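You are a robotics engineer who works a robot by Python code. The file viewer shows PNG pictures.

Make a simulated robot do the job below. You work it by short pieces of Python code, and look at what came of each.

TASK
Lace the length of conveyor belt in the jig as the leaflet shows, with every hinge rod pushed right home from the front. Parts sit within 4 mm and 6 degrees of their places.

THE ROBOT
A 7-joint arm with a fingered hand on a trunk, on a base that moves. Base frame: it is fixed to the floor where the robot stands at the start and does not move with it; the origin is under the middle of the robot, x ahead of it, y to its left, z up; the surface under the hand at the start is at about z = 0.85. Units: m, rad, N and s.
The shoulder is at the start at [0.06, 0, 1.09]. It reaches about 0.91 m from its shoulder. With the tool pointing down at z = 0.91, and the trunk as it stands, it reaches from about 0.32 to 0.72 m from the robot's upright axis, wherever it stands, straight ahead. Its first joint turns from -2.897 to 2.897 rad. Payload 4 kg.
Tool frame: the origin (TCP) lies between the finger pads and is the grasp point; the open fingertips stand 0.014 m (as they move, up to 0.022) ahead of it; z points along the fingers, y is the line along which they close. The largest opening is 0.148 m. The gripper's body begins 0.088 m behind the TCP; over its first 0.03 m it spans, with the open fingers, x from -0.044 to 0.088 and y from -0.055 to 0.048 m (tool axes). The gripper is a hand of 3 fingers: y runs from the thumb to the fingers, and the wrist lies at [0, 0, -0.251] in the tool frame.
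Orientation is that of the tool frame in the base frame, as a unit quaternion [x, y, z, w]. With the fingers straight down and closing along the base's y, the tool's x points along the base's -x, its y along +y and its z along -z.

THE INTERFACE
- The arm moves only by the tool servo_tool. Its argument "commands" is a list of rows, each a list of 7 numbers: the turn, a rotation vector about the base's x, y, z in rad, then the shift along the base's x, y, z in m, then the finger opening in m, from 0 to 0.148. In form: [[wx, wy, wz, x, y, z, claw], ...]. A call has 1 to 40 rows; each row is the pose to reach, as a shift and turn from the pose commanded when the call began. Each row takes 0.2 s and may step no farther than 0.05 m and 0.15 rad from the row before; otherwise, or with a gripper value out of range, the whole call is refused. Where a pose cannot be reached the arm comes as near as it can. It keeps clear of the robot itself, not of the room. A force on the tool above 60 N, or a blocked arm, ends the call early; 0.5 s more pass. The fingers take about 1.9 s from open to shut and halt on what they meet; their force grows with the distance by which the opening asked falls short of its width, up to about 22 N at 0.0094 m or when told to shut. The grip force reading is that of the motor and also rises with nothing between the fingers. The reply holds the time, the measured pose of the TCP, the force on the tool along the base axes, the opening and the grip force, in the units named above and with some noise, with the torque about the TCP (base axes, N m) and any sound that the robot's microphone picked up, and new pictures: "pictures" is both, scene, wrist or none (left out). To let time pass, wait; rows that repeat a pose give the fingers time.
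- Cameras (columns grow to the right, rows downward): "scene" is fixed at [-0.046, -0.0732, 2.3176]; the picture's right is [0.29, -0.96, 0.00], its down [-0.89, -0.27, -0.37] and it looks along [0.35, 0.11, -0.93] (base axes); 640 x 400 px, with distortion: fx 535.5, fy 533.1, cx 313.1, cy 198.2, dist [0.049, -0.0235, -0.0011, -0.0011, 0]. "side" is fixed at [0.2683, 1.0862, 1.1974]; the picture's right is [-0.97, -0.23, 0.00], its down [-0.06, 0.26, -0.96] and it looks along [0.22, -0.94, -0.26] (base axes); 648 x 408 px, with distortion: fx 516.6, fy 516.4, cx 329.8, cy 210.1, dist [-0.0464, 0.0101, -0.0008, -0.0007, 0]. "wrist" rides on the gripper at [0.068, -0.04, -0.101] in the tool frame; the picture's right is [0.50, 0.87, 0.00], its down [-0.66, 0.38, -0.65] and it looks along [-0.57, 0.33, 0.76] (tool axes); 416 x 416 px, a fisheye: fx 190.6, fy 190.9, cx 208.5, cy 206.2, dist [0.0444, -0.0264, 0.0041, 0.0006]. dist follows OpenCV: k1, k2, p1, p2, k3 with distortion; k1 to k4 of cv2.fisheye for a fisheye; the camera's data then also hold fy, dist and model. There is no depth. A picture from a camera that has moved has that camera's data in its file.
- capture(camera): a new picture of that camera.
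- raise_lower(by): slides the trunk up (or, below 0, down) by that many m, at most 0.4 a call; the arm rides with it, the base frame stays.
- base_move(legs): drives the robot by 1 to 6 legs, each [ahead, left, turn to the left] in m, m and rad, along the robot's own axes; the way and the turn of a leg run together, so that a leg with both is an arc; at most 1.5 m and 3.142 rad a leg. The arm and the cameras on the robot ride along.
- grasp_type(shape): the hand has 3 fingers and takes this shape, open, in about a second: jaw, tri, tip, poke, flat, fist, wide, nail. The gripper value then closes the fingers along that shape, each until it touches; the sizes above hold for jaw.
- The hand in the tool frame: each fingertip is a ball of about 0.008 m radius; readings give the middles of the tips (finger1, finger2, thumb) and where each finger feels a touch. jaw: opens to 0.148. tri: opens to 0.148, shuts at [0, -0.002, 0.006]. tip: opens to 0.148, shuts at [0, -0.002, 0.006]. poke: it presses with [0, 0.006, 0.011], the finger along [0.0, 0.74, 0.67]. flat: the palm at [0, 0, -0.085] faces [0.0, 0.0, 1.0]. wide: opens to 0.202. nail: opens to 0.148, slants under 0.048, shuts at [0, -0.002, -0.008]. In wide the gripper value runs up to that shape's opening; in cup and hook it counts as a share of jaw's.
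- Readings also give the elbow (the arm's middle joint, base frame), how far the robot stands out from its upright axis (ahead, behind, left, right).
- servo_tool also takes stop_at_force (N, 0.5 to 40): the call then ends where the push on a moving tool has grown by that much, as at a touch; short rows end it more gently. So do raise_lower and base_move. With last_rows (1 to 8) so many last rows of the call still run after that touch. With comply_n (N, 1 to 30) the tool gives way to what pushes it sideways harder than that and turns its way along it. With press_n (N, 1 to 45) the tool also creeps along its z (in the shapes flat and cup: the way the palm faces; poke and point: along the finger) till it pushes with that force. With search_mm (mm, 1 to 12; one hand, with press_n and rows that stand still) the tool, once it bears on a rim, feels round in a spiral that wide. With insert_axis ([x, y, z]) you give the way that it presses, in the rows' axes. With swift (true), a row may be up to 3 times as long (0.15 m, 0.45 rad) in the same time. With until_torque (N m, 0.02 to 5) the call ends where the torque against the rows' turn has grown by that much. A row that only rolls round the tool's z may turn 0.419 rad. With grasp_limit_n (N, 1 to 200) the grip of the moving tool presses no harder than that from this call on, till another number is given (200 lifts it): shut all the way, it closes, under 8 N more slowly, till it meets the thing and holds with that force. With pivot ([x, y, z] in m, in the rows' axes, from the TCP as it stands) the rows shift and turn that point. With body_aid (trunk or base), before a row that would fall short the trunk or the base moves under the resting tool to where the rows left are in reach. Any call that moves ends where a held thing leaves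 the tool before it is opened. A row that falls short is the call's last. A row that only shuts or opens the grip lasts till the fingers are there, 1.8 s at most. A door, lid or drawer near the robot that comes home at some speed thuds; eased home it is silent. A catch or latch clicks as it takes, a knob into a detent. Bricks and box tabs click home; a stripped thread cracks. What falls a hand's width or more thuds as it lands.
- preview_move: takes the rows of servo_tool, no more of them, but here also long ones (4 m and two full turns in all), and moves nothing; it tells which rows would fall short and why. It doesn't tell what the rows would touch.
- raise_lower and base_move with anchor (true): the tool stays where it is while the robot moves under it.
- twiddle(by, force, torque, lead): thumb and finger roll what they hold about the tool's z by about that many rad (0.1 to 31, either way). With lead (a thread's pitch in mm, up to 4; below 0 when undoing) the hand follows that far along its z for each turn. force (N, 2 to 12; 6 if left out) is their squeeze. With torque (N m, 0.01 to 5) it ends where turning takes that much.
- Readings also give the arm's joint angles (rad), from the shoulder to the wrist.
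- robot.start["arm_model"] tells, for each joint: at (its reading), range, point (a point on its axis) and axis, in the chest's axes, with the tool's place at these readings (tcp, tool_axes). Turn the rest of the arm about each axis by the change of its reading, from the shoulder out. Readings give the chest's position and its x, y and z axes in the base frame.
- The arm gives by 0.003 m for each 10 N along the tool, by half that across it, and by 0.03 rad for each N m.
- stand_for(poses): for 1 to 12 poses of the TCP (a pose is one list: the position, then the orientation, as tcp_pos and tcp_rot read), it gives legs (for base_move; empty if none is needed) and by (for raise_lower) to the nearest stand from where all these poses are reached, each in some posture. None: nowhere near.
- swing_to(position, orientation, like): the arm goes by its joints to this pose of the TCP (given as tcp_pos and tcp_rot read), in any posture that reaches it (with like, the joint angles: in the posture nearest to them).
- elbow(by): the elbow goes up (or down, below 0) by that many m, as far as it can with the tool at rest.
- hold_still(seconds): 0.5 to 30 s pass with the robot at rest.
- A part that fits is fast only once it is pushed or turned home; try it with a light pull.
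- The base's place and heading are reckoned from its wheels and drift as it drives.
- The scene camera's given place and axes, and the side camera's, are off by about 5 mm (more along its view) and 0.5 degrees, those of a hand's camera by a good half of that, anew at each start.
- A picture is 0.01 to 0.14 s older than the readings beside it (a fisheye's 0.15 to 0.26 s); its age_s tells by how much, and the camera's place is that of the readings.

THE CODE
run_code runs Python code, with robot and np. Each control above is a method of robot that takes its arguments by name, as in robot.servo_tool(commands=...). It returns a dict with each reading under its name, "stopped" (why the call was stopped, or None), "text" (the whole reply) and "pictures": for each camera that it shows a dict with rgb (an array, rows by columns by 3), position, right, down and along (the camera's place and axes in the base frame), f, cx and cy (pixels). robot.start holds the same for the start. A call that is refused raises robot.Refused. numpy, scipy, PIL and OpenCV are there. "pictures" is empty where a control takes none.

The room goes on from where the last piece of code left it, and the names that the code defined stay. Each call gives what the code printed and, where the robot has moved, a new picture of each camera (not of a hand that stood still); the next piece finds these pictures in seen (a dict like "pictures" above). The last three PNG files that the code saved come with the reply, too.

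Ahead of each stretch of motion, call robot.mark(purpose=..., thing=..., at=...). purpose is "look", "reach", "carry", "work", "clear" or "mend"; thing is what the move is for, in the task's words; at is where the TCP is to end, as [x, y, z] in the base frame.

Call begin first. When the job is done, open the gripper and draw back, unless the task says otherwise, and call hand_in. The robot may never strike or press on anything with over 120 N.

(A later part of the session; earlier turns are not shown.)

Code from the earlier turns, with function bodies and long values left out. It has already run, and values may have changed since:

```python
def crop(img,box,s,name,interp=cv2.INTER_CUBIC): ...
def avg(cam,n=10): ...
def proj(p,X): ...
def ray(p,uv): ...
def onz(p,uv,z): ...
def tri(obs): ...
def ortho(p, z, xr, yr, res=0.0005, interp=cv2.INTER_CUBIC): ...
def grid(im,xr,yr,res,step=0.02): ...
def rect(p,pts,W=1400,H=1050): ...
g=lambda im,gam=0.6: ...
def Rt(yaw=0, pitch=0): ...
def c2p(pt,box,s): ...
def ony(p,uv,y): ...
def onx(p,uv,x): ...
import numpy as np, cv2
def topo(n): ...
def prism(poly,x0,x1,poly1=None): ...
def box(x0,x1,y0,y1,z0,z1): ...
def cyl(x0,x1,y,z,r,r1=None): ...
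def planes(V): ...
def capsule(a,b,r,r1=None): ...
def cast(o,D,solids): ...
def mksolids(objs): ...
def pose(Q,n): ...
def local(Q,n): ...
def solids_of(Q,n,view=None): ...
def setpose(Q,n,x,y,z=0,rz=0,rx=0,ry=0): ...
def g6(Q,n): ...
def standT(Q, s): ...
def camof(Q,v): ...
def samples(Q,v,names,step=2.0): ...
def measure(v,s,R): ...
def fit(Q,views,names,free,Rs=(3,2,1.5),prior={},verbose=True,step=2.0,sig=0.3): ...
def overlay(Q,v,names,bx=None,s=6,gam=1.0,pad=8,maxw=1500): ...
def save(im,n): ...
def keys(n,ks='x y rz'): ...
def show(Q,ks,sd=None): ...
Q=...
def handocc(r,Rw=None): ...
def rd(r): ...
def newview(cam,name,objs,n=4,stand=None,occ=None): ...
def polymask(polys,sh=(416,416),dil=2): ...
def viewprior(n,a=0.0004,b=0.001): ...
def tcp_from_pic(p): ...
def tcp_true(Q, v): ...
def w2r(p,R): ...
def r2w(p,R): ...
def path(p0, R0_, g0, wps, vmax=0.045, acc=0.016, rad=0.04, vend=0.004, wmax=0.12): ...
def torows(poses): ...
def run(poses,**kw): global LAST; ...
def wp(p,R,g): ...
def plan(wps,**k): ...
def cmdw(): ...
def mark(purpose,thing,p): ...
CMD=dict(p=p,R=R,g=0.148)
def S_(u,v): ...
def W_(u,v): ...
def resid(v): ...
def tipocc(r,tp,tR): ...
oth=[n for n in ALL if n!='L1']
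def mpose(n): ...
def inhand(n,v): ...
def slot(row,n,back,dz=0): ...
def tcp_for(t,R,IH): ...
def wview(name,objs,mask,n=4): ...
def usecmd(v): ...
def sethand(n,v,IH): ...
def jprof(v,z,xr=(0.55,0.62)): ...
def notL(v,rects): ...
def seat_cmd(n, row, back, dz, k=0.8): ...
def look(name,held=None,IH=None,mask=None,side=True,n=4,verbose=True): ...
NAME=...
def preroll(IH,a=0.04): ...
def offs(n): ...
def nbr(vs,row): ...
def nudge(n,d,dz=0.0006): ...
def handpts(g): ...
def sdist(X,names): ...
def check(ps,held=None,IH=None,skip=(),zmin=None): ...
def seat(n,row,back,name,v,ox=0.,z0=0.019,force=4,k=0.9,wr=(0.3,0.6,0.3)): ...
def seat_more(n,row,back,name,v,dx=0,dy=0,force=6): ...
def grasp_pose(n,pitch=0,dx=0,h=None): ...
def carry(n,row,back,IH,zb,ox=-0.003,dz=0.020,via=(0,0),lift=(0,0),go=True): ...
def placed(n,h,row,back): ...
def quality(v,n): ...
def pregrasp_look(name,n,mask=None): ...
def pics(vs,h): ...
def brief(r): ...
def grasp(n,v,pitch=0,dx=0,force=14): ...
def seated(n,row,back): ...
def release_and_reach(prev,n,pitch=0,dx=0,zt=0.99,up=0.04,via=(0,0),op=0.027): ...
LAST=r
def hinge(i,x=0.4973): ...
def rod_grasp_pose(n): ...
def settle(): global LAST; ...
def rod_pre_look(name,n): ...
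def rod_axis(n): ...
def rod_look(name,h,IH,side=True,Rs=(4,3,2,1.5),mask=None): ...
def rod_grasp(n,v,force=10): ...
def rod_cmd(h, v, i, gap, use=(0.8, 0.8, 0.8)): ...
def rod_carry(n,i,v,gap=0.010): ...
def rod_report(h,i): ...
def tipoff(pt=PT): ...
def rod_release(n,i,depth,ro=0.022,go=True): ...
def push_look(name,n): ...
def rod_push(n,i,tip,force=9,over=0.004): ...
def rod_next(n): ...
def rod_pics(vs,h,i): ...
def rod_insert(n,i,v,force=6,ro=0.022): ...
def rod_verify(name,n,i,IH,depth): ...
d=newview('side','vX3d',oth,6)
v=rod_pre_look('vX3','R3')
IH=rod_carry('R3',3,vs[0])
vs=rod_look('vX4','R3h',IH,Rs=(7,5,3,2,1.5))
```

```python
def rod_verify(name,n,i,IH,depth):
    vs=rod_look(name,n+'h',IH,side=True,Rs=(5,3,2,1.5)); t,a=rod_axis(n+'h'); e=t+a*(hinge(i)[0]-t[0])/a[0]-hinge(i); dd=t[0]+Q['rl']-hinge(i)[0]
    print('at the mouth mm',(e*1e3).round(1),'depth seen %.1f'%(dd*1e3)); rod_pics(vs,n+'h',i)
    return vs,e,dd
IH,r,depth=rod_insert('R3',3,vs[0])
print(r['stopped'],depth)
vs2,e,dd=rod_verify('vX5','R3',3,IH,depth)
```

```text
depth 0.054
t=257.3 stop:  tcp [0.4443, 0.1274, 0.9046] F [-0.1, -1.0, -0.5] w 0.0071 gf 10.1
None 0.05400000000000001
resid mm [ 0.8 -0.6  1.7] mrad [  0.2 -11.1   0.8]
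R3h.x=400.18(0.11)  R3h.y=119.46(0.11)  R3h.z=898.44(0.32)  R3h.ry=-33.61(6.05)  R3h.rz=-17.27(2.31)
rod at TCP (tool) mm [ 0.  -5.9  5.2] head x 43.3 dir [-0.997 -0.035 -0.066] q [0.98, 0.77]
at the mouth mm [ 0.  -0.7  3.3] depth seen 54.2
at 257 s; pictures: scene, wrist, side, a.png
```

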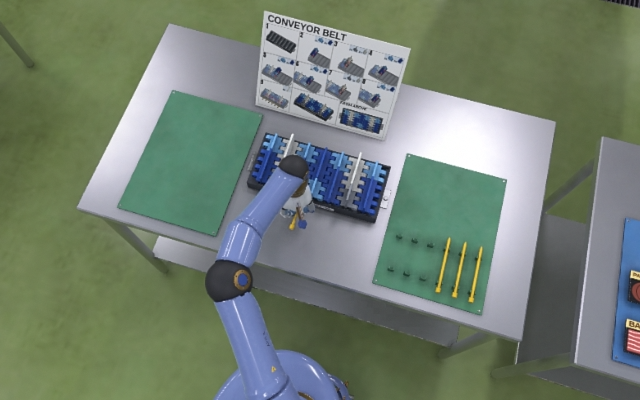

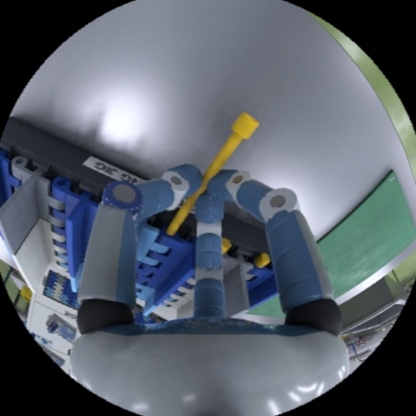

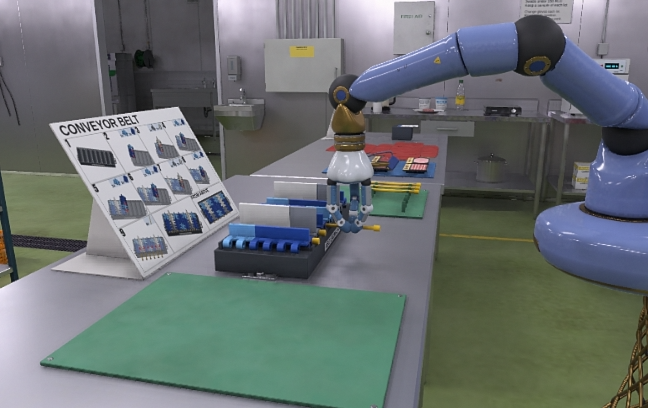

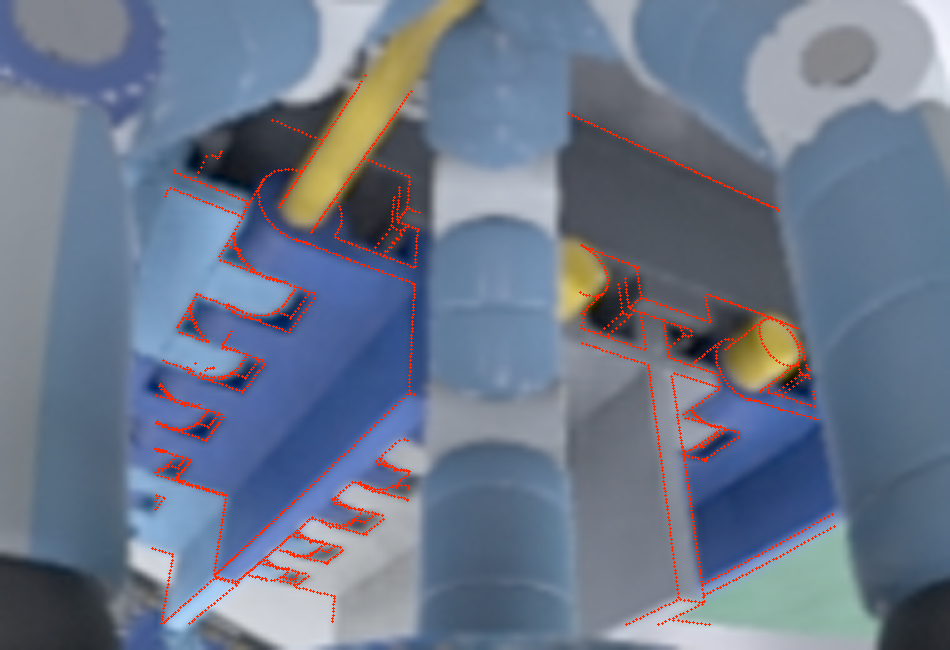

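```python
rod_release('R3',3,depth)
v,d,he,tip,tp,tR=push_look('vX6','R3')
df=(tip-he)*1e3
assert abs(df[1])<2 and abs(df[2])<3 and df[0]<-9
r=rod_push('R3',3,tip,force=9,over=0.0055)
print(r['stopped'])
setpose(Q,'R3',*hinge(3,0.499),rz=Q['J.rz'])
```

```text
t=258.8 stop:  tcp [0.4441, 0.1273, 0.9046] F [0.5, -0.4, 0.2] w 0.0216 gf 0.0
clear: hand 5.7 mm (B2) 13 rows
clear: hand 2.8 mm (R3) 11 rows
every row is in reach
t=262.0 stop:  tcp [0.3682, 0.118, 0.8974] F [-0.5, -0.7, -1.0] w 0.0 gf 9.9
[[0.0061, 0.0043, 0.0051], [-0.0057, 0.0041, 0.0055], [0.0, -0.0059, 0.0065]] 0.0 9.7
resid mm [ 0.8 -0.5  1.7] mrad [-4.7 -3.3 -2.5]
R3.x=400.67(0.87)  R3.y=118.43(0.37)  R3.z=894.87(0.32)  R3.ry=-30.95(6.54)  R3.rz=-2.49(6.03)
head end [0.3886 0.1185 0.8945] far tip [0.3737 0.1186 0.8982] diff mm [-14.9   0.1   3.7] q 0.82
Traceback (most recent call last):
  File "code78", line 4, in <module>
    assert abs(df[1])<2 and abs(df[2])<3 and df[0]<-9
           ^^^^^^^^^^^^^^^^^^^^^^^^^^^^^^^^^^^^^^^^^^
AssertionError
at 263 s; pictures: scene, wrist, side
```

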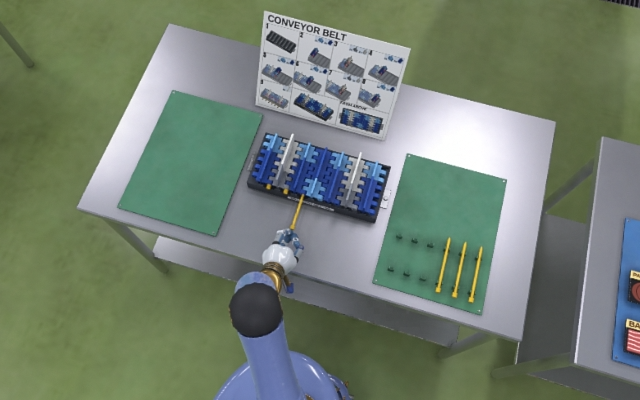

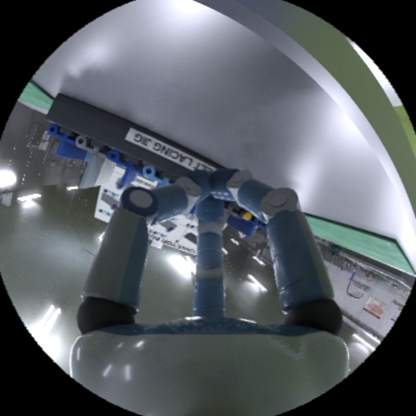

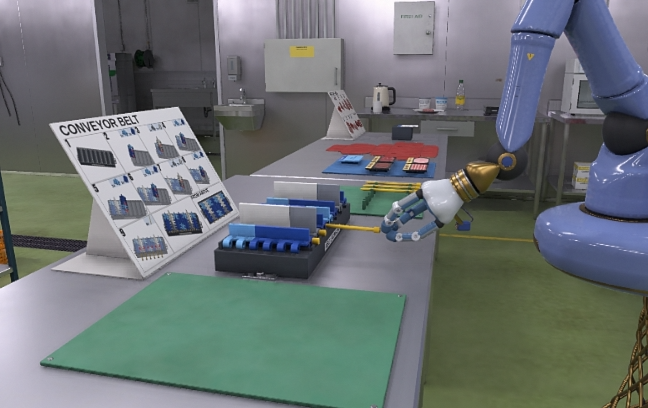

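```python
print({k:Q[k] for k in Q if '.' not in k and k[0] in 'rh'})
def rod_push(n,i,tip,he,force=9,over=0.0055):
    cp,cR=cmdw(); h=hinge(i); end=np.array([h[0]-Q['hl']-0.008+over,h[1],h[2]-0.0005]); L=end[0]-tip[0]
    d0=max(he[0]-tip[0]-0.008-0.002,0.003); mid=np.array([tip[0]+d0,he[1],he[2]+0.0012])
    ds=list(np.linspace(d0,L-0.013,int(np.ceil((L-0.013-d0)/0.005))+1))+list(np.linspace(L-0.013,L,9)[1:])
    def at(d):
        f=min(1,(d-d0)/0.075); q=mid+(end-mid)*f; q[0]=tip[0]+d; return q
    ps=[wp(cp+at(d)-tip,cR,0) for d in ds]; D=end-tip
    mark('work',NAME['R'],cp+D); r=run(ps,stop_at_force=force,grasp_limit_n=20); print(r['fingertips'],r.get('touch'),r['ft_torque'],len(ps),'rows')
    if r['stopped']:
        x=cmdw()[0][0]; CMD['p']=w2r(np.r_[x,(cp+D)[1:]],cR)[0]
    print('ball x at %.4f, would be %.4f at home'%(tip[0]+cmdw()[0][0]-cp[0],h[0]-Q['hl']-0.008)); return r
r=rod_push('R3',3,tip,he)
print(r['stopped'])
setpose(Q,'R3',*hinge(3,0.499),rz=Q['J.rz'])
```

```text
{'rk': np.float64(0.007718628449363396), 'hf': np.float64(0.06439254329343917), 'hb': np.float64(0.03833423188195329), 'hl': np.float64(0.012094102158470775), 'hr': np.float64(0.005848007518105455), 'rl': np.float64(0.15132159729873124), 'rr': np.float64(0.0034053186086951863)}
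t=268.4 stop:  tcp [0.4733, 0.1182, 0.8973] F [-6.8, -0.3, 0.9] w 0.0 gf 20.1
[[0.0059, 0.0028, 0.0052], [-0.0045, 0.0045, 0.0052], [0.0, -0.0042, 0.0044]] None [0.0, -0.03, 0.01] 28 rows
ball x at 0.4827, would be 0.4772 at home
None
at 268 s; pictures: scene, wrist, side
```

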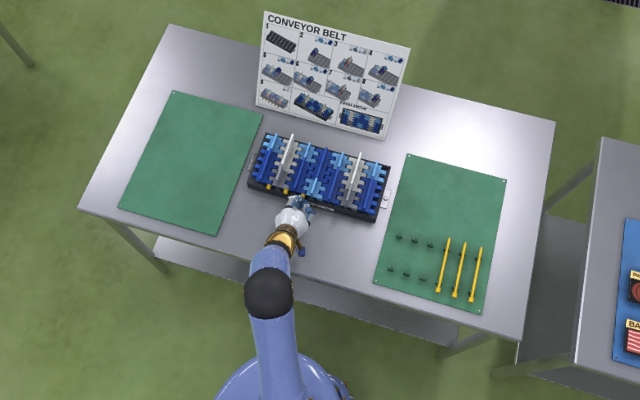

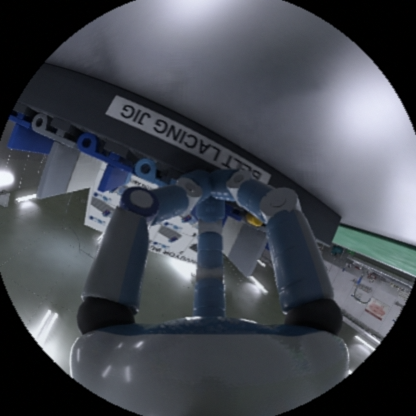

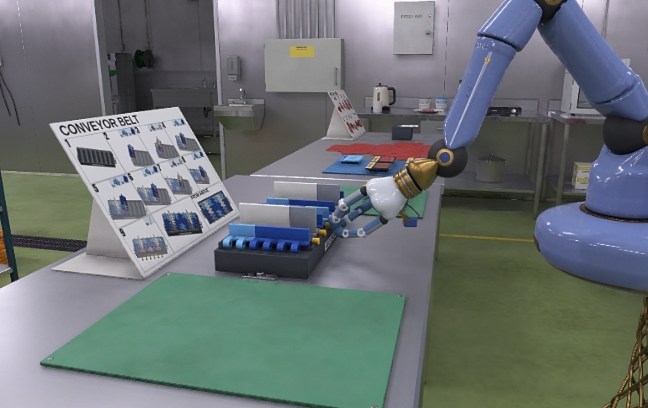

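```python
def heads(name,ns,bx=(280,195,380,265)):
    d=newview('side',name,oth,6)
    for n in ns:
        ks=keys(n,'x'); sd=fit(Q,[d],[n],ks,Rs=(3,2,1.5),prior={ks[0]:(Q[ks[0]],0.01)},verbose=False); show(Q,ks,sd)
    save(overlay(Q,d,ns,bx=bx,s=10),'b.png'); return d
rod_next('R4')
d=heads('vX7d',['R1','R2','R3'])
v=rod_pre_look('vX7','R4')
```

```text
clear: hand 14.3 mm (R4) 14 rows
t=272.1 stop:  tcp [0.3954, -0.3032, 0.9064] F [0.6, -0.4, -0.2] w 0.0307 gf 0.1
R1.x=499.21(0.79)
R2.x=500.29(1.22)
R3.x=499.44(0.73)
resid mm [-0.1  0.4  0.4] mrad [ 0.5 -5.4  0.7]
R4 moved mm/mrad [ 0.  -0.  -0.2  0.   0.   1.1] quality 0.98
at 273 s; pictures: scene, wrist, side, b.png
```

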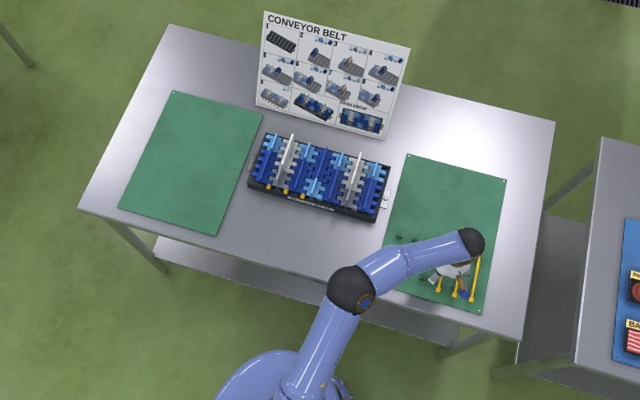

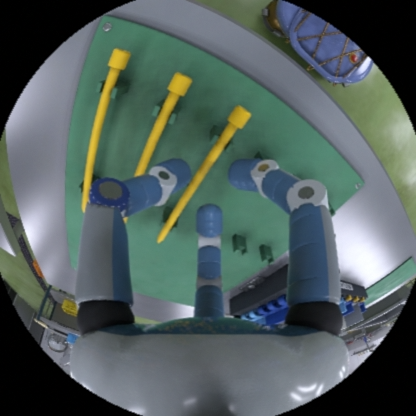

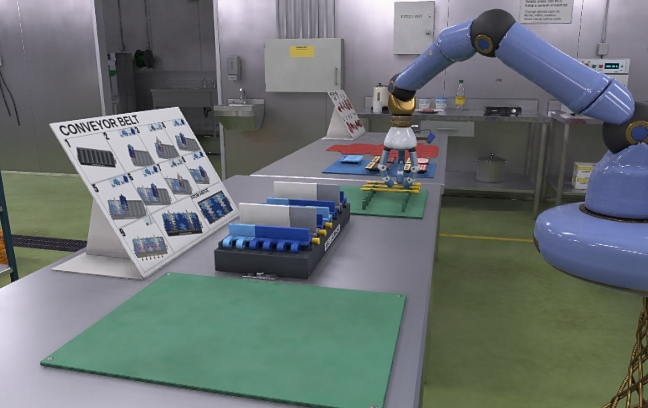

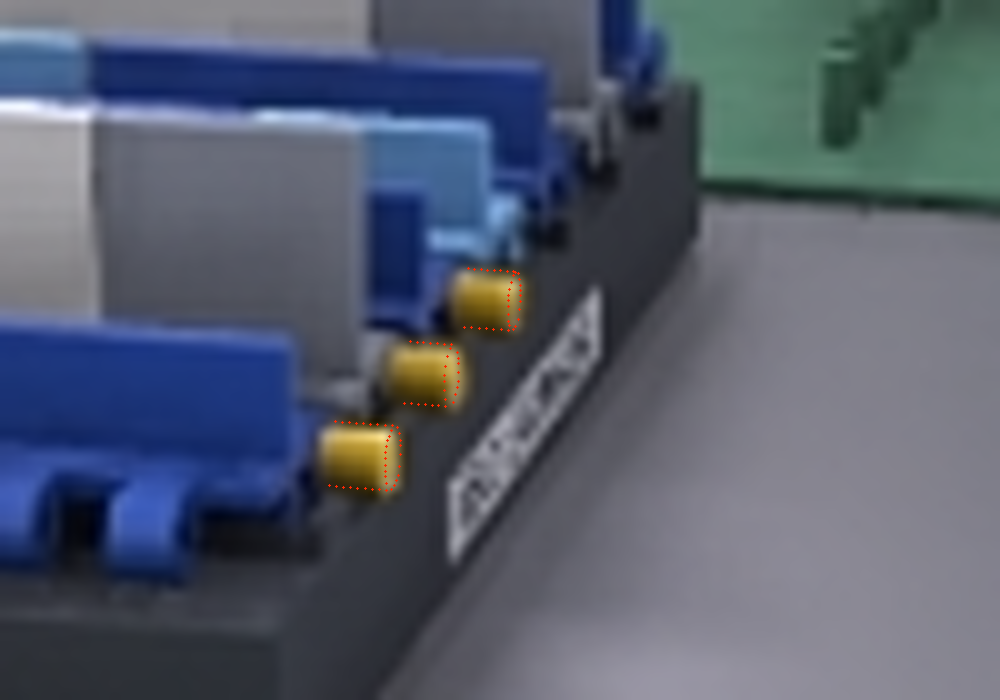

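```python
vs=rod_grasp('R4',v)
print(LAST['gripper_width'],LAST['grasp_force'])
assert 0.003<LAST['gripper_width']<0.01 and LAST['grasp_force']>5
IH=rod_carry('R4',4,vs[0])
vs=rod_look('vX8','R4h',IH,Rs=(7,5,3,2,1.5)); rod_report('R4h',4); rod_pics(vs,'R4h',4)
save(overlay(Q,vs[1],['R4h'],bx=(310,195,430,255),s=9),'b.png')
```

```text
clear: hand 6.3 mm (R5) 3 rows
t=274.9 stop:  tcp [0.3955, -0.3025, 0.8846] F [0.6, 1.8, 1.7] w 0.0051 gf 4.3
[[0.0083, 0.0045, 0.0057], [-0.007, 0.0051, 0.0071], [-0.0003, -0.0159, 0.0053]] [[0.0051, 0.0007, 0.0068], [-0.0055, -0.0008, 0.0078], [0.0, -0.0091, 0.0081]]
resid mm [ 0.5 -0.   1.3] mrad [ 0.9 -5.4 -0.5]
R4h.x=349.18(0.17)  R4h.y=-311.32(0.28)  R4h.z=877.56(0.87)  R4h.ry=4.50(5.94)  R4h.rz=-4.09(2.07)
rod at TCP (tool) mm [ 0.  -4.6  7.9] head x 43.4 dir [-1.     0.001  0.01 ] q [0.97]
0.0051 4.3
Traceback (most recent call last):
  File "code81", line 3, in <module>
    assert 0.003<LAST['gripper_width']<0.01 and LAST['grasp_force']>5
           ^^^^^^^^^^^^^^^^^^^^^^^^^^^^^^^^^^^^^^^^^^^^^^^^^^^^^^^^^^
AssertionError
at 275 s; pictures: scene, wrist, side
```

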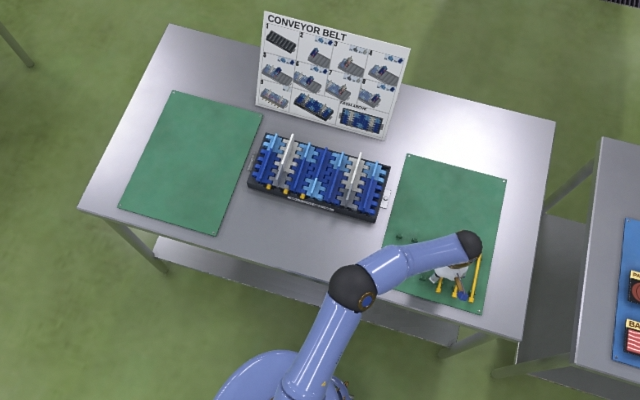

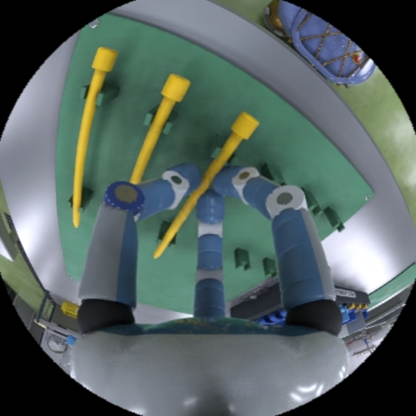

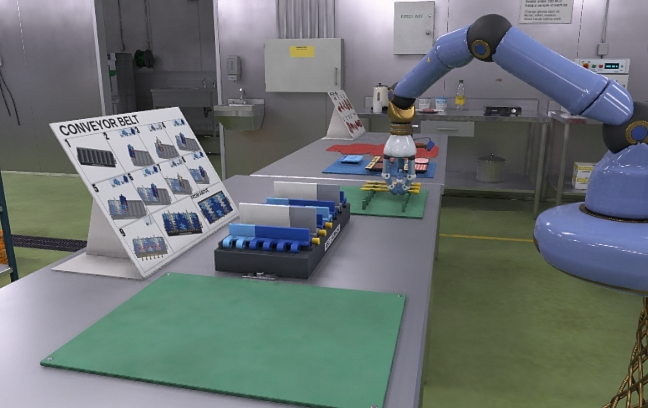

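```python
c=robot.capture(camera='wrist'); print(c.keys()); print(c['text'])
print(LAST['text'])
```

```text
dict_keys(['stopped', 'text', 'taken', 'pictures'])
taken
time_s: 274.9
tcp_pos: [0.3955, -0.3025, 0.8846]
tcp_rot: [0.002, 1.0, 0.001, 0.002]
contact_force: [0.6, 1.8, 1.7]
mean force: [0.08, 0.15, 0.74]
ft_torque: [0.04, -0.03, 0.0]
gripper_width: 0.0051
grasp_force: 4.3
shape: jaw
fingertips: [[0.0083, 0.0045, 0.0057], [-0.007, 0.0051, 0.0071], [-0.0003, -0.0159, 0.0053]]
touch: [[0.0051, 0.0007, 0.0068], [-0.0055, -0.0008, 0.0078], [0.0, -0.0091, 0.0081]]
joint angles: [0.091, 0.934, -0.716, 1.374, -2.491, -1.07, 0.663]
elbow: [0.1943, -0.0814, 1.2652]
joints allow a turn about the tool's z of: [2.618, -3.84]
trunk travel left (down, up): [-0.523, 0.067]
robot x, y, heading: [-0.1513, -0.0299, 0.005]
stands out: [0.597, 0.302, 0.328, 0.332]
chest position: [-0.1496, -0.0337, 1.0874]
chest axes: [[1.0, 0.0057, -0.0001], [-0.0057, 1.0, -0.0002], [0.0001, 0.0002, 1.0]]
at 275 s; pictures: none, as the robot has not moved
```

```python
settle(); print(LAST['fingertips'],LAST['touch'] if 'touch' in LAST else None,LAST['gripper_width'],LAST['grasp_force'])
vs=rod_look('vX9','R4h',None,side=False)
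```

```text
[[0.0055, 0.004, 0.0056], [-0.0051, 0.0037, 0.0068], [-0.0008, -0.0137, 0.0065]] [None, None, [-0.0003, -0.0076, 0.0068]] 0.005 10.1
resid mm [ 0.5 -0.1  1.1] mrad [ 0.7 -5.4 -0.6]
R4h.x=349.04(0.15)  R4h.y=-311.58(0.30)  R4h.z=878.14(0.94)  R4h.ry=9.38(6.51)  R4h.rz=-1.64(2.21)
rod at TCP (tool) mm [ 0.  -4.7  7.3] head x 43.5 dir [-1.     0.004  0.015] q [0.97]
at 275 s; pictures: scene, wrist, side
```

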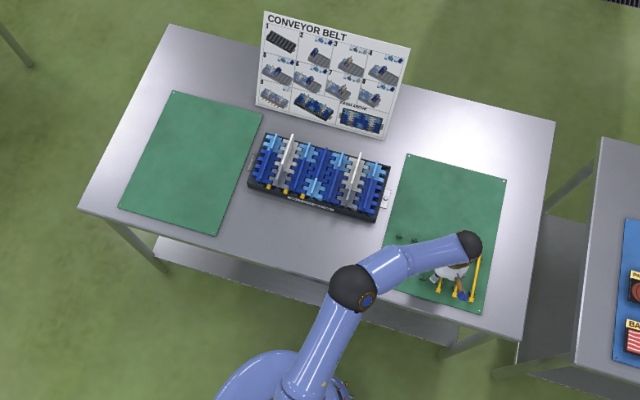

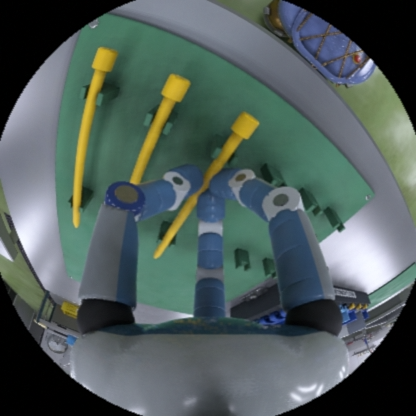

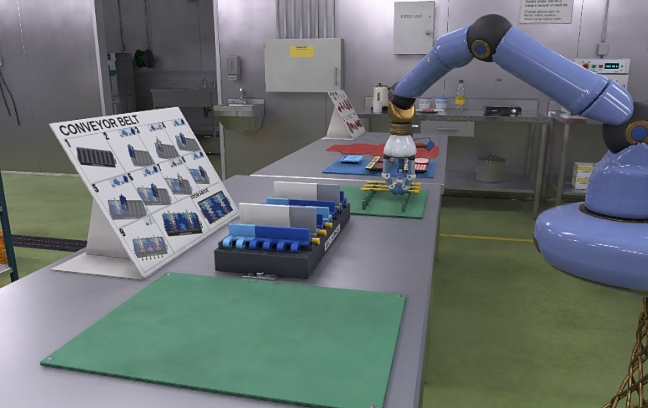

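```python
IH=rod_carry('R4',4,vs[0])
vs=rod_look('vX10','R4h',IH,Rs=(7,5,3,2,1.5)); rod_report('R4h',4); rod_pics(vs,'R4h',4)
save(overlay(Q,vs[1],['R4h'],bx=(310,195,430,255),s=9),'b.png')
```

```text
clear: hand 12.5 mm (R5), part 8.3 mm (J at [0.487 0.068 0.896]) 13 rows
t=278.3 stop:  tcp [0.3803, 0.0759, 0.9057] F [0.1, -0.1, 0.3] w 0.0051 gf 9.9
[[0.0064, 0.0035, 0.0053], [-0.0051, 0.0037, 0.0068], [-0.0008, -0.0137, 0.0065]] 0.0051 9.9
resid mm [ 0.2 -0.2 -0.5] mrad [ -3.5 -11.9   0.1]
R4h.x=336.56(0.12)  R4h.y=68.48(0.11)  R4h.z=896.63(0.32)  R4h.ry=-9.22(3.01)  R4h.rz=-9.31(1.19)
rod at TCP (tool) mm [ 0.  -4.3  8.3] head x 43.3 dir [-1.    -0.004  0.012] q [1.0, 0.9]
tip - hole mm [-9.4 -0.6 -0.4] dir mrad (yaw,up) -7.0 9.2
at 279 s; pictures: scene, wrist, side, a.png, b.png
```

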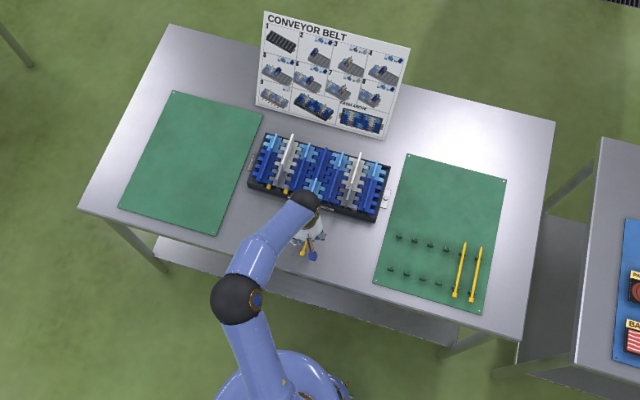

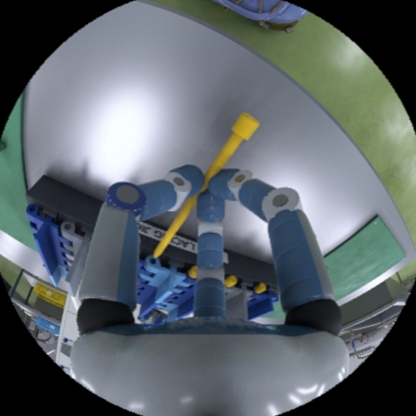

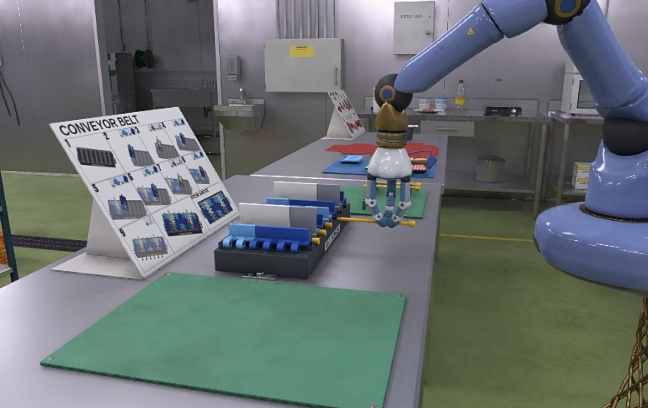

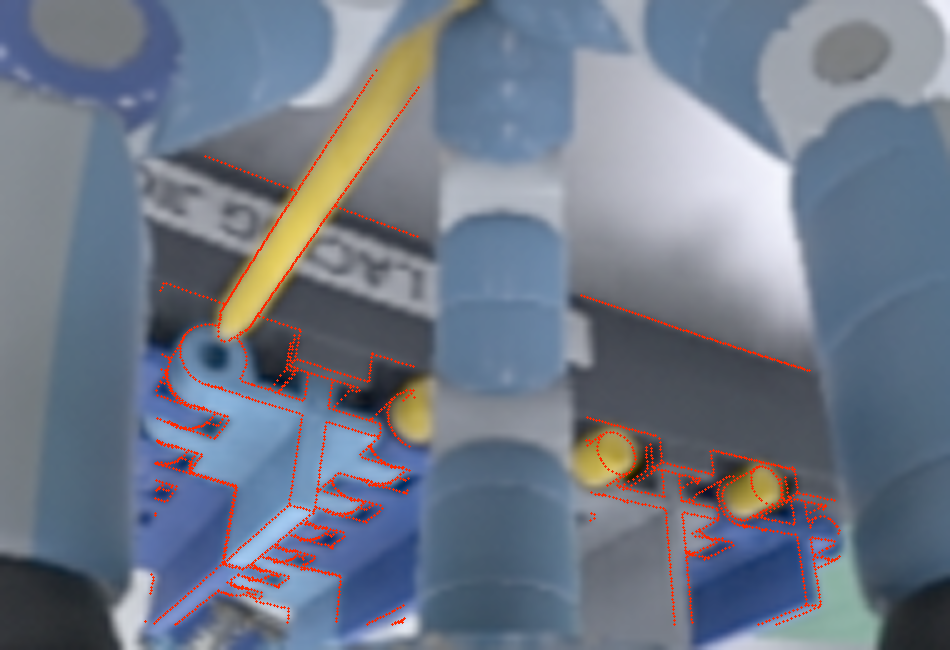

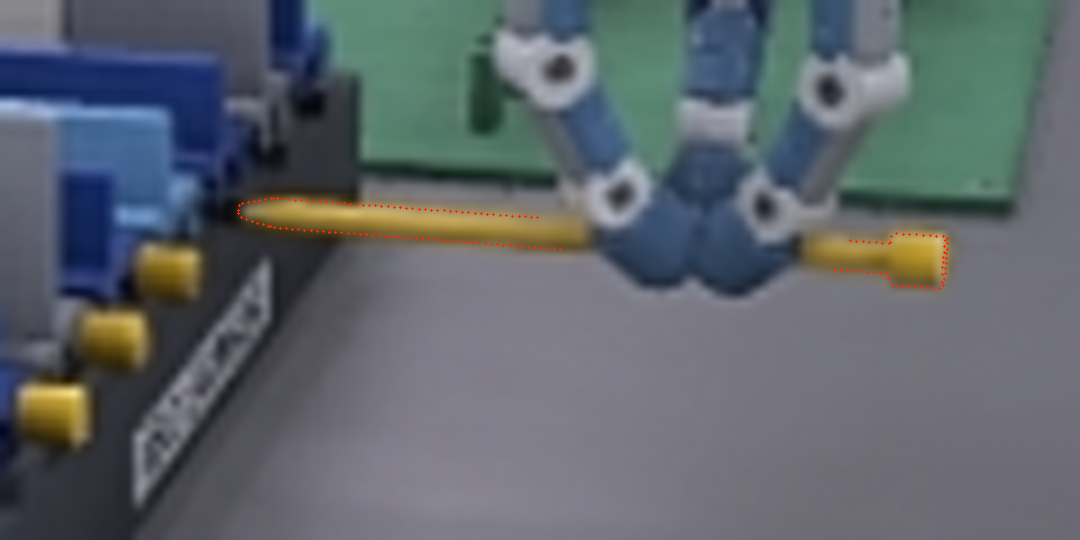

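```python
IH,r,depth=rod_insert('R4',4,vs[0])
print(r['stopped'],depth)
vs2,e,dd=rod_verify('vX11','R4',4,IH,depth)
```

```text
depth 0.056
t=282.3 stop:  tcp [0.4469, 0.0758, 0.9075] F [-0.9, 0.0, -0.3] w 0.0051 gf 10.0
None 0.056000000000000015
resid mm [ 1.1 -0.5  0.2] mrad [ -7.4 -10.5   2.4]
R4h.x=402.98(0.13)  R4h.y=67.50(0.14)  R4h.z=899.07(0.40)  R4h.ry=-30.23(7.80)  R4h.rz=-13.90(2.82)
rod at TCP (tool) mm [ 0.  -4.8  6.9] head x 43.2 dir [-1.    -0.018 -0.019] q [0.98, 0.78]
at the mouth mm [ 0.  -1.5  3.5] depth seen 57.0
at 282 s; pictures: scene, wrist, side, a.png
```

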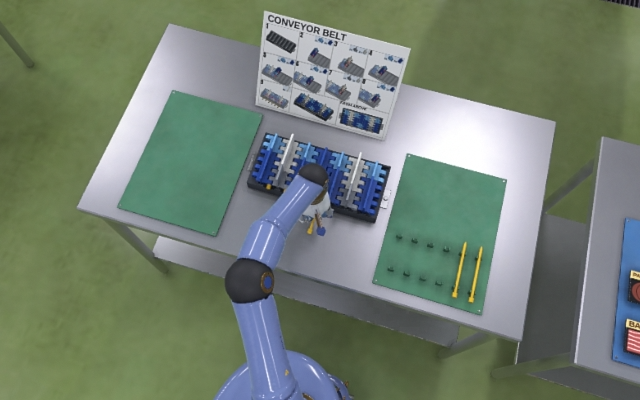

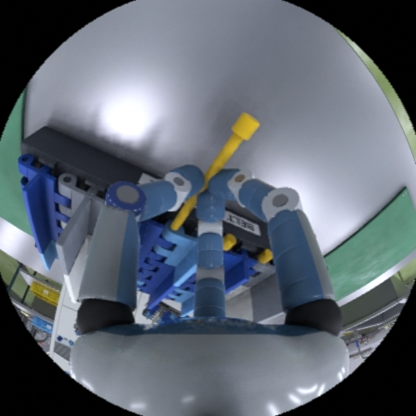

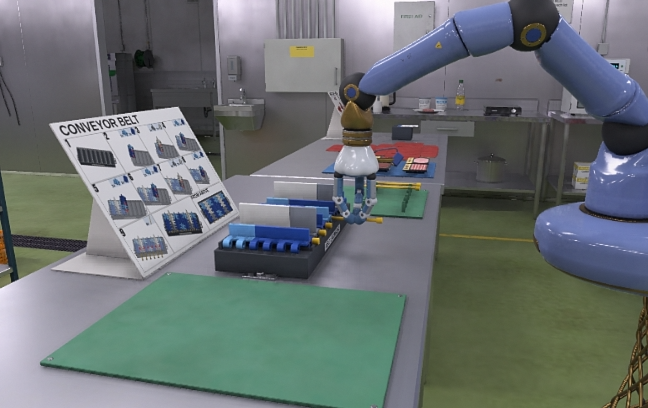

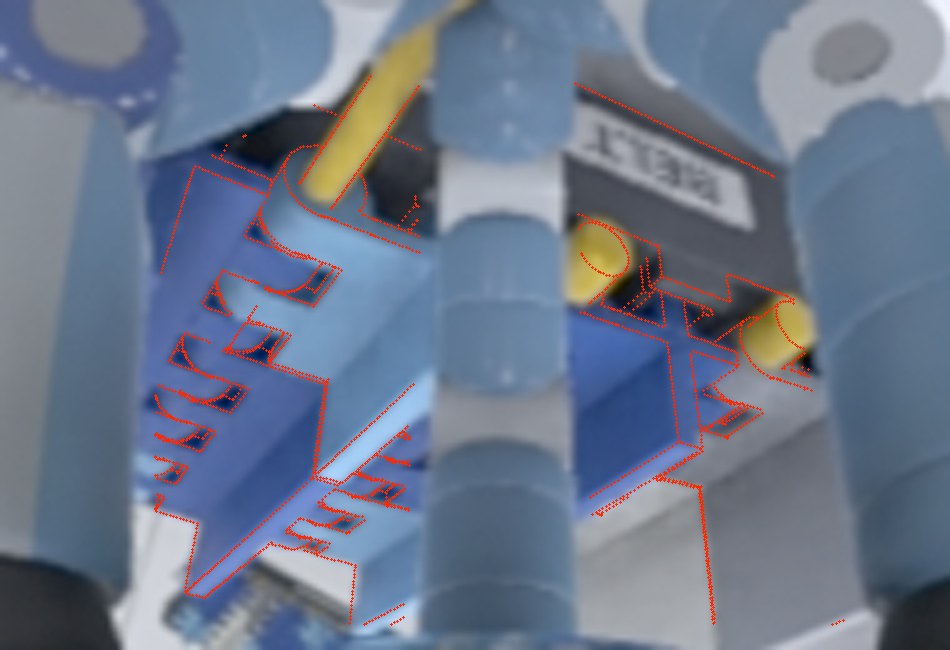

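```python
rod_release('R4',4,depth)
v,d,he,tip,tp,tR=push_look('vX12','R4')
df=(tip-he)*1e3
assert abs(df[1])<2.5 and abs(df[2])<4.5 and df[0]<-11 and quality(d,'R4')>0.65
r=rod_push('R4',4,tip,he)
print(r['stopped'])
setpose(Q,'R4',*hinge(4,0.499),rz=Q['J.rz'])
```

```text
t=283.6 stop:  tcp [0.4475, 0.0761, 0.9087] F [0.0, -0.7, 0.2] w 0.0234 gf 0.1
clear: hand 6.5 mm (L4) 13 rows
clear: hand 2.8 mm (R4) 11 rows
every row is in reach
t=286.6 stop:  tcp [0.3685, 0.0683, 0.8959] F [-0.5, -0.4, -0.8] w 0.0 gf 10.0
[[0.0067, 0.004, 0.0051], [-0.0062, 0.0041, 0.0056], [-0.0001, -0.0057, 0.0058]] 0.0 10.2
resid mm [0.3 0.3 0.9] mrad [-7.4 -6.6 -1.1]
R4.x=403.58(0.74)  R4.y=68.08(0.38)  R4.z=896.32(0.38)  R4.ry=-16.86(7.65)  R4.rz=-1.68(6.22)
head end [0.3915 0.0681 0.8961] far tip [0.3754 0.0686 0.8977] diff mm [-16.    0.5   1.6] q 0.71
t=292.8 stop:  tcp [0.472, 0.0672, 0.897] F [-6.1, -0.6, -0.8] w 0.0 gf 20.1
[[0.0057, 0.0031, 0.0062], [-0.0051, 0.0038, 0.0049], [-0.0001, -0.0049, 0.0063]] None [-0.01, -0.05, 0.0] 27 rows
ball x at 0.4827, would be 0.4772 at home
None
at 293 s; pictures: scene, wrist, side
```

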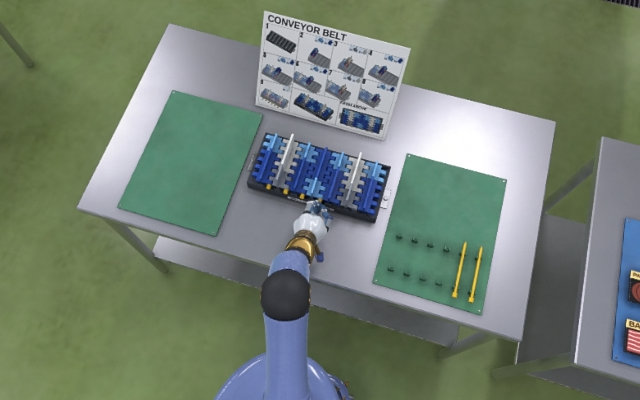

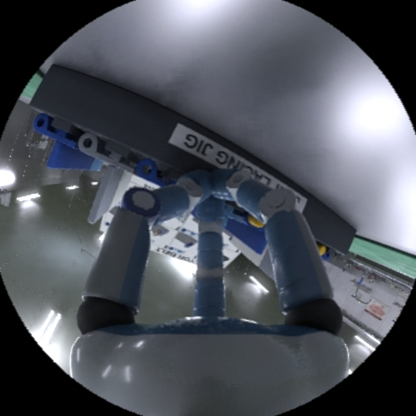

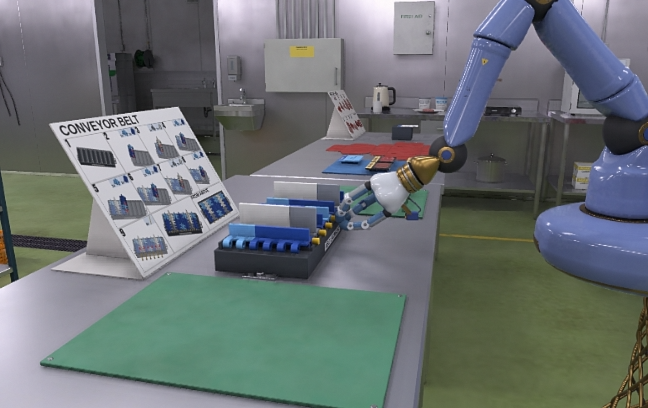

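```python
rod_next('R5')
d=heads('vX13d',['R1','R2','R3','R4'])
v=rod_pre_look('vX13','R5')
```

```text
clear: hand 14.3 mm (R5) 13 rows
t=296.4 stop:  tcp [0.3936, -0.3486, 0.9071] F [0.4, 0.2, -0.2] w 0.0296 gf 0.1
R1.x=499.76(0.98)
R2.x=499.18(1.01)
R3.x=499.06(1.00)
R4.x=499.25(0.92)
resid mm [-0.8 -0.5  0.9] mrad [-4.5 -9.7  0.1]
R5 moved mm/mrad [-0.2  0.1 -0.2  0.   0.   0.4] quality 0.99
at 297 s; pictures: scene, wrist, side, b.png
```

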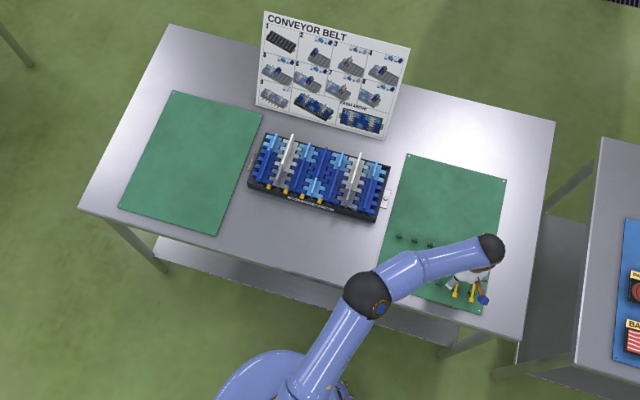

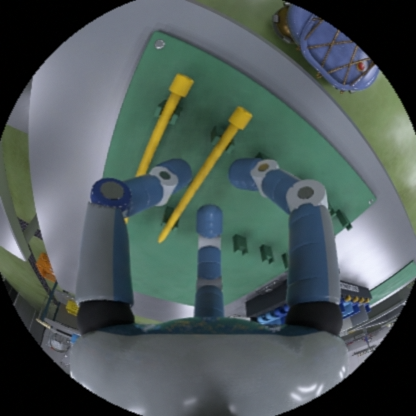

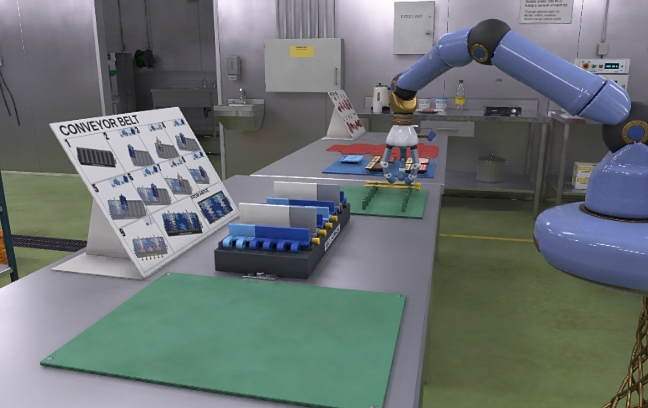

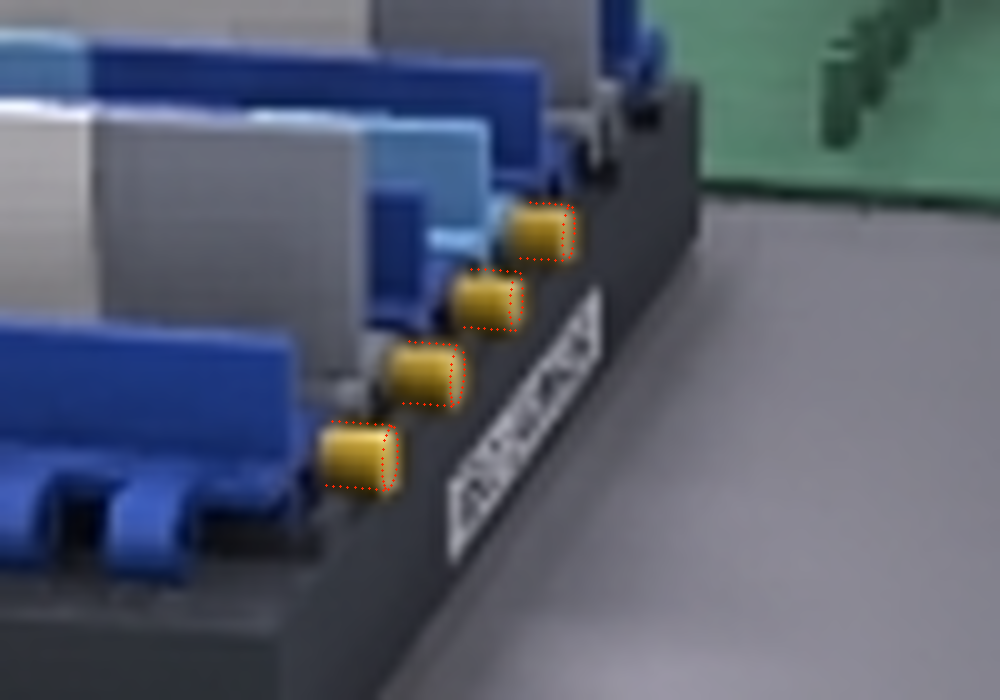

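```python
def take(n,i,name):
    vs=rod_grasp(n,v)
    print(LAST['gripper_width'],LAST['grasp_force'])
    if LAST['grasp_force']<7:
        settle(); vs=rod_look(name+'g',n+'h',None,side=False)
    assert 0.003<LAST['gripper_width']<0.01 and LAST['grasp_force']>5
    IH=rod_carry(n,i,vs[0])
    vs=rod_look(name,n+'h',IH,Rs=(7,5,3,2,1.5)); rod_report(n+'h',i); rod_pics(vs,n+'h',i)
    save(overlay(Q,vs[1],[n+'h'],bx=(310,190,430,250),s=9),'b.png'); return vs
vs=take('R5',5,'vX14')
```

```text
clear: hand 6.5 mm (R6) 3 rows
t=299.4 stop:  tcp [0.3957, -0.3466, 0.8846] F [-0.7, 0.1, -0.2] w 0.0053 gf 9.8
[[0.006, 0.0039, 0.0061], [-0.0065, 0.004, 0.0063], [-0.0002, -0.0147, 0.0063]] [None, [-0.0023, 0.0019, 0.006], [-0.0006, -0.0086, 0.0075]]
resid mm [-0.7  0.1  1.6] mrad [-5.3 -8.8  0.1]
R5h.x=348.66(0.17)  R5h.y=-355.54(0.27)  R5h.z=878.30(0.86)  R5h.ry=7.41(5.94)  R5h.rz=-9.60(1.99)
rod at TCP (tool) mm [ 0.  -5.   7.4] head x 43.1 dir [-1.    -0.004  0.016] q [0.99]
0.0053 9.8
clear: hand 12.5 mm (R6), part 7.9 mm (J at [0.487 0.017 0.896]) 13 rows
t=302.5 stop:  tcp [0.3812, 0.0264, 0.908] F [0.0, -0.2, -0.5] w 0.0062 gf 9.8
[[0.0059, 0.0043, 0.005], [-0.006, 0.0038, 0.0058], [-0.0003, -0.0128, 0.0055]] 0.0062 9.5
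resid mm [ 1.5  0.1 -0.4] mrad [ -0.3 -13.4   5.4]
R5h.x=337.94(0.13)  R5h.y=17.42(0.12)  R5h.z=897.14(0.34)  R5h.ry=-23.52(3.22)  R5h.rz=-3.04(1.29)
rod at TCP (tool) mm [ 0.  -5.   7.2] head x 42.7 dir [-1.    -0.01  -0.003] q [0.97, 0.89]
tip - hole mm [-8.1  0.1  2.3] dir mrad (yaw,up) -0.7 23.5
at 303 s; pictures: scene, wrist, side, a.png, b.png
```

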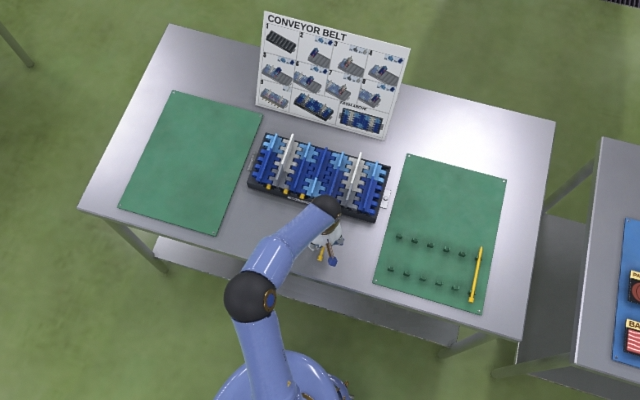

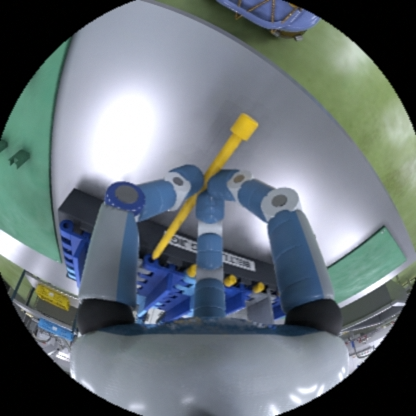

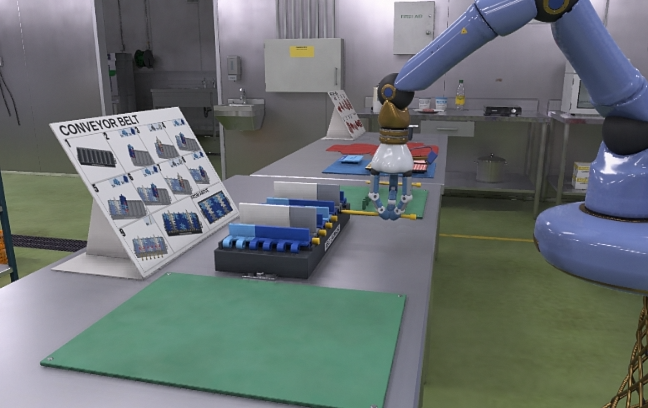

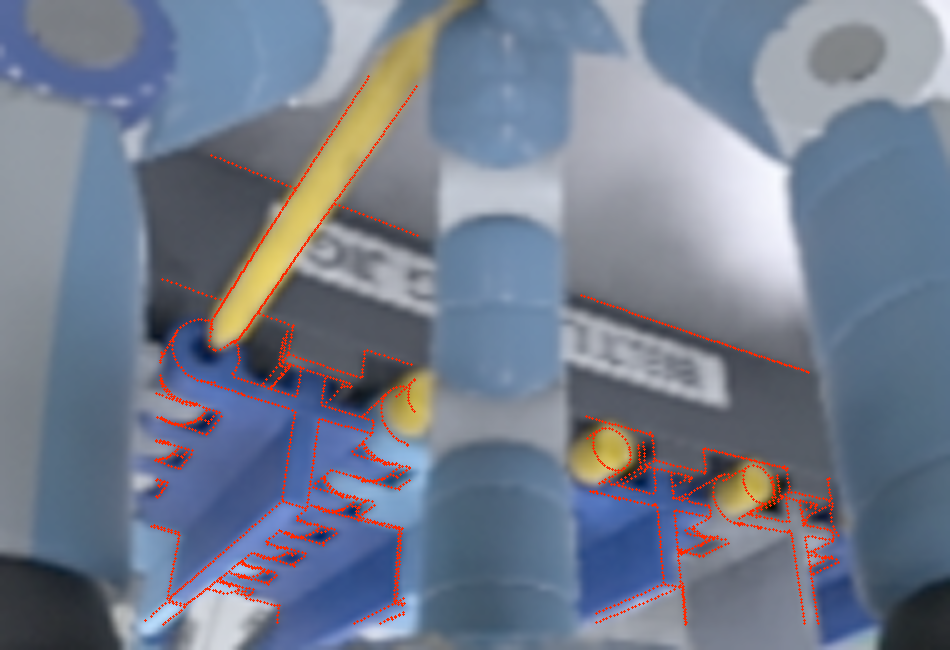

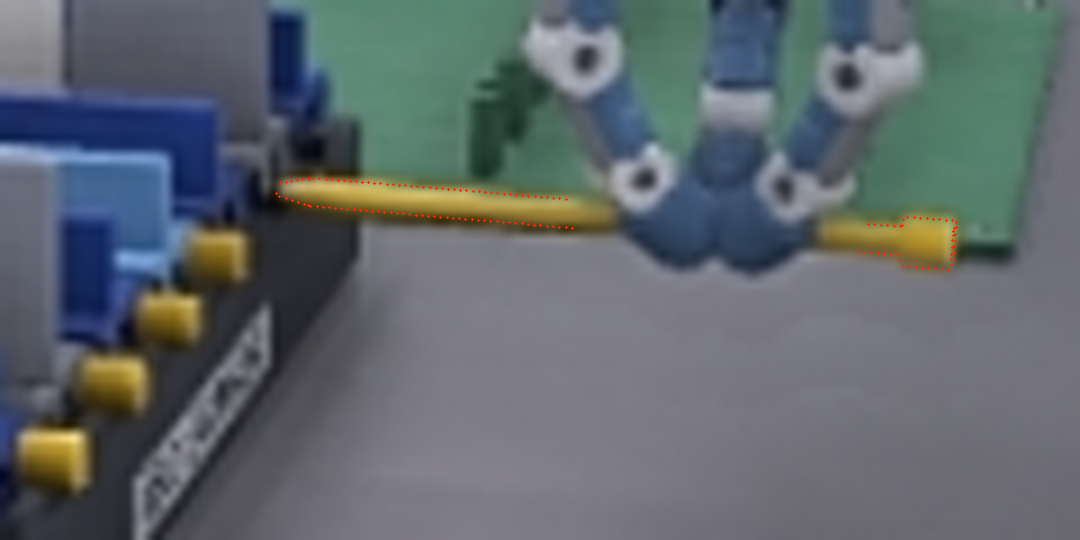

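```python
IH,r,depth=rod_insert('R5',5,vs[0])
print(r['stopped'],depth)
vs2,e,dd=rod_verify('vX15','R5',5,IH,depth)
```

```text
depth 0.056
t=306.4 stop:  tcp [0.4451, 0.0251, 0.9069] F [0.1, 0.2, -0.2] w 0.0062 gf 9.5
None 0.056000000000000015
resid mm [ 0.3 -0.1  0.5] mrad [ 0.9 -9.5  2.8]
R5h.x=401.35(0.14)  R5h.y=17.55(0.13)  R5h.z=898.03(0.37)  R5h.ry=-29.30(7.87)  R5h.rz=-18.72(2.86)
rod at TCP (tool) mm [ 0.  -5.   7.2] head x 42.4 dir [-0.999 -0.024 -0.036] q [1.0, 0.83]
at the mouth mm [ 0.  -1.1  2.4] depth seen 55.4
at 306 s; pictures: scene, wrist, side, a.png
```

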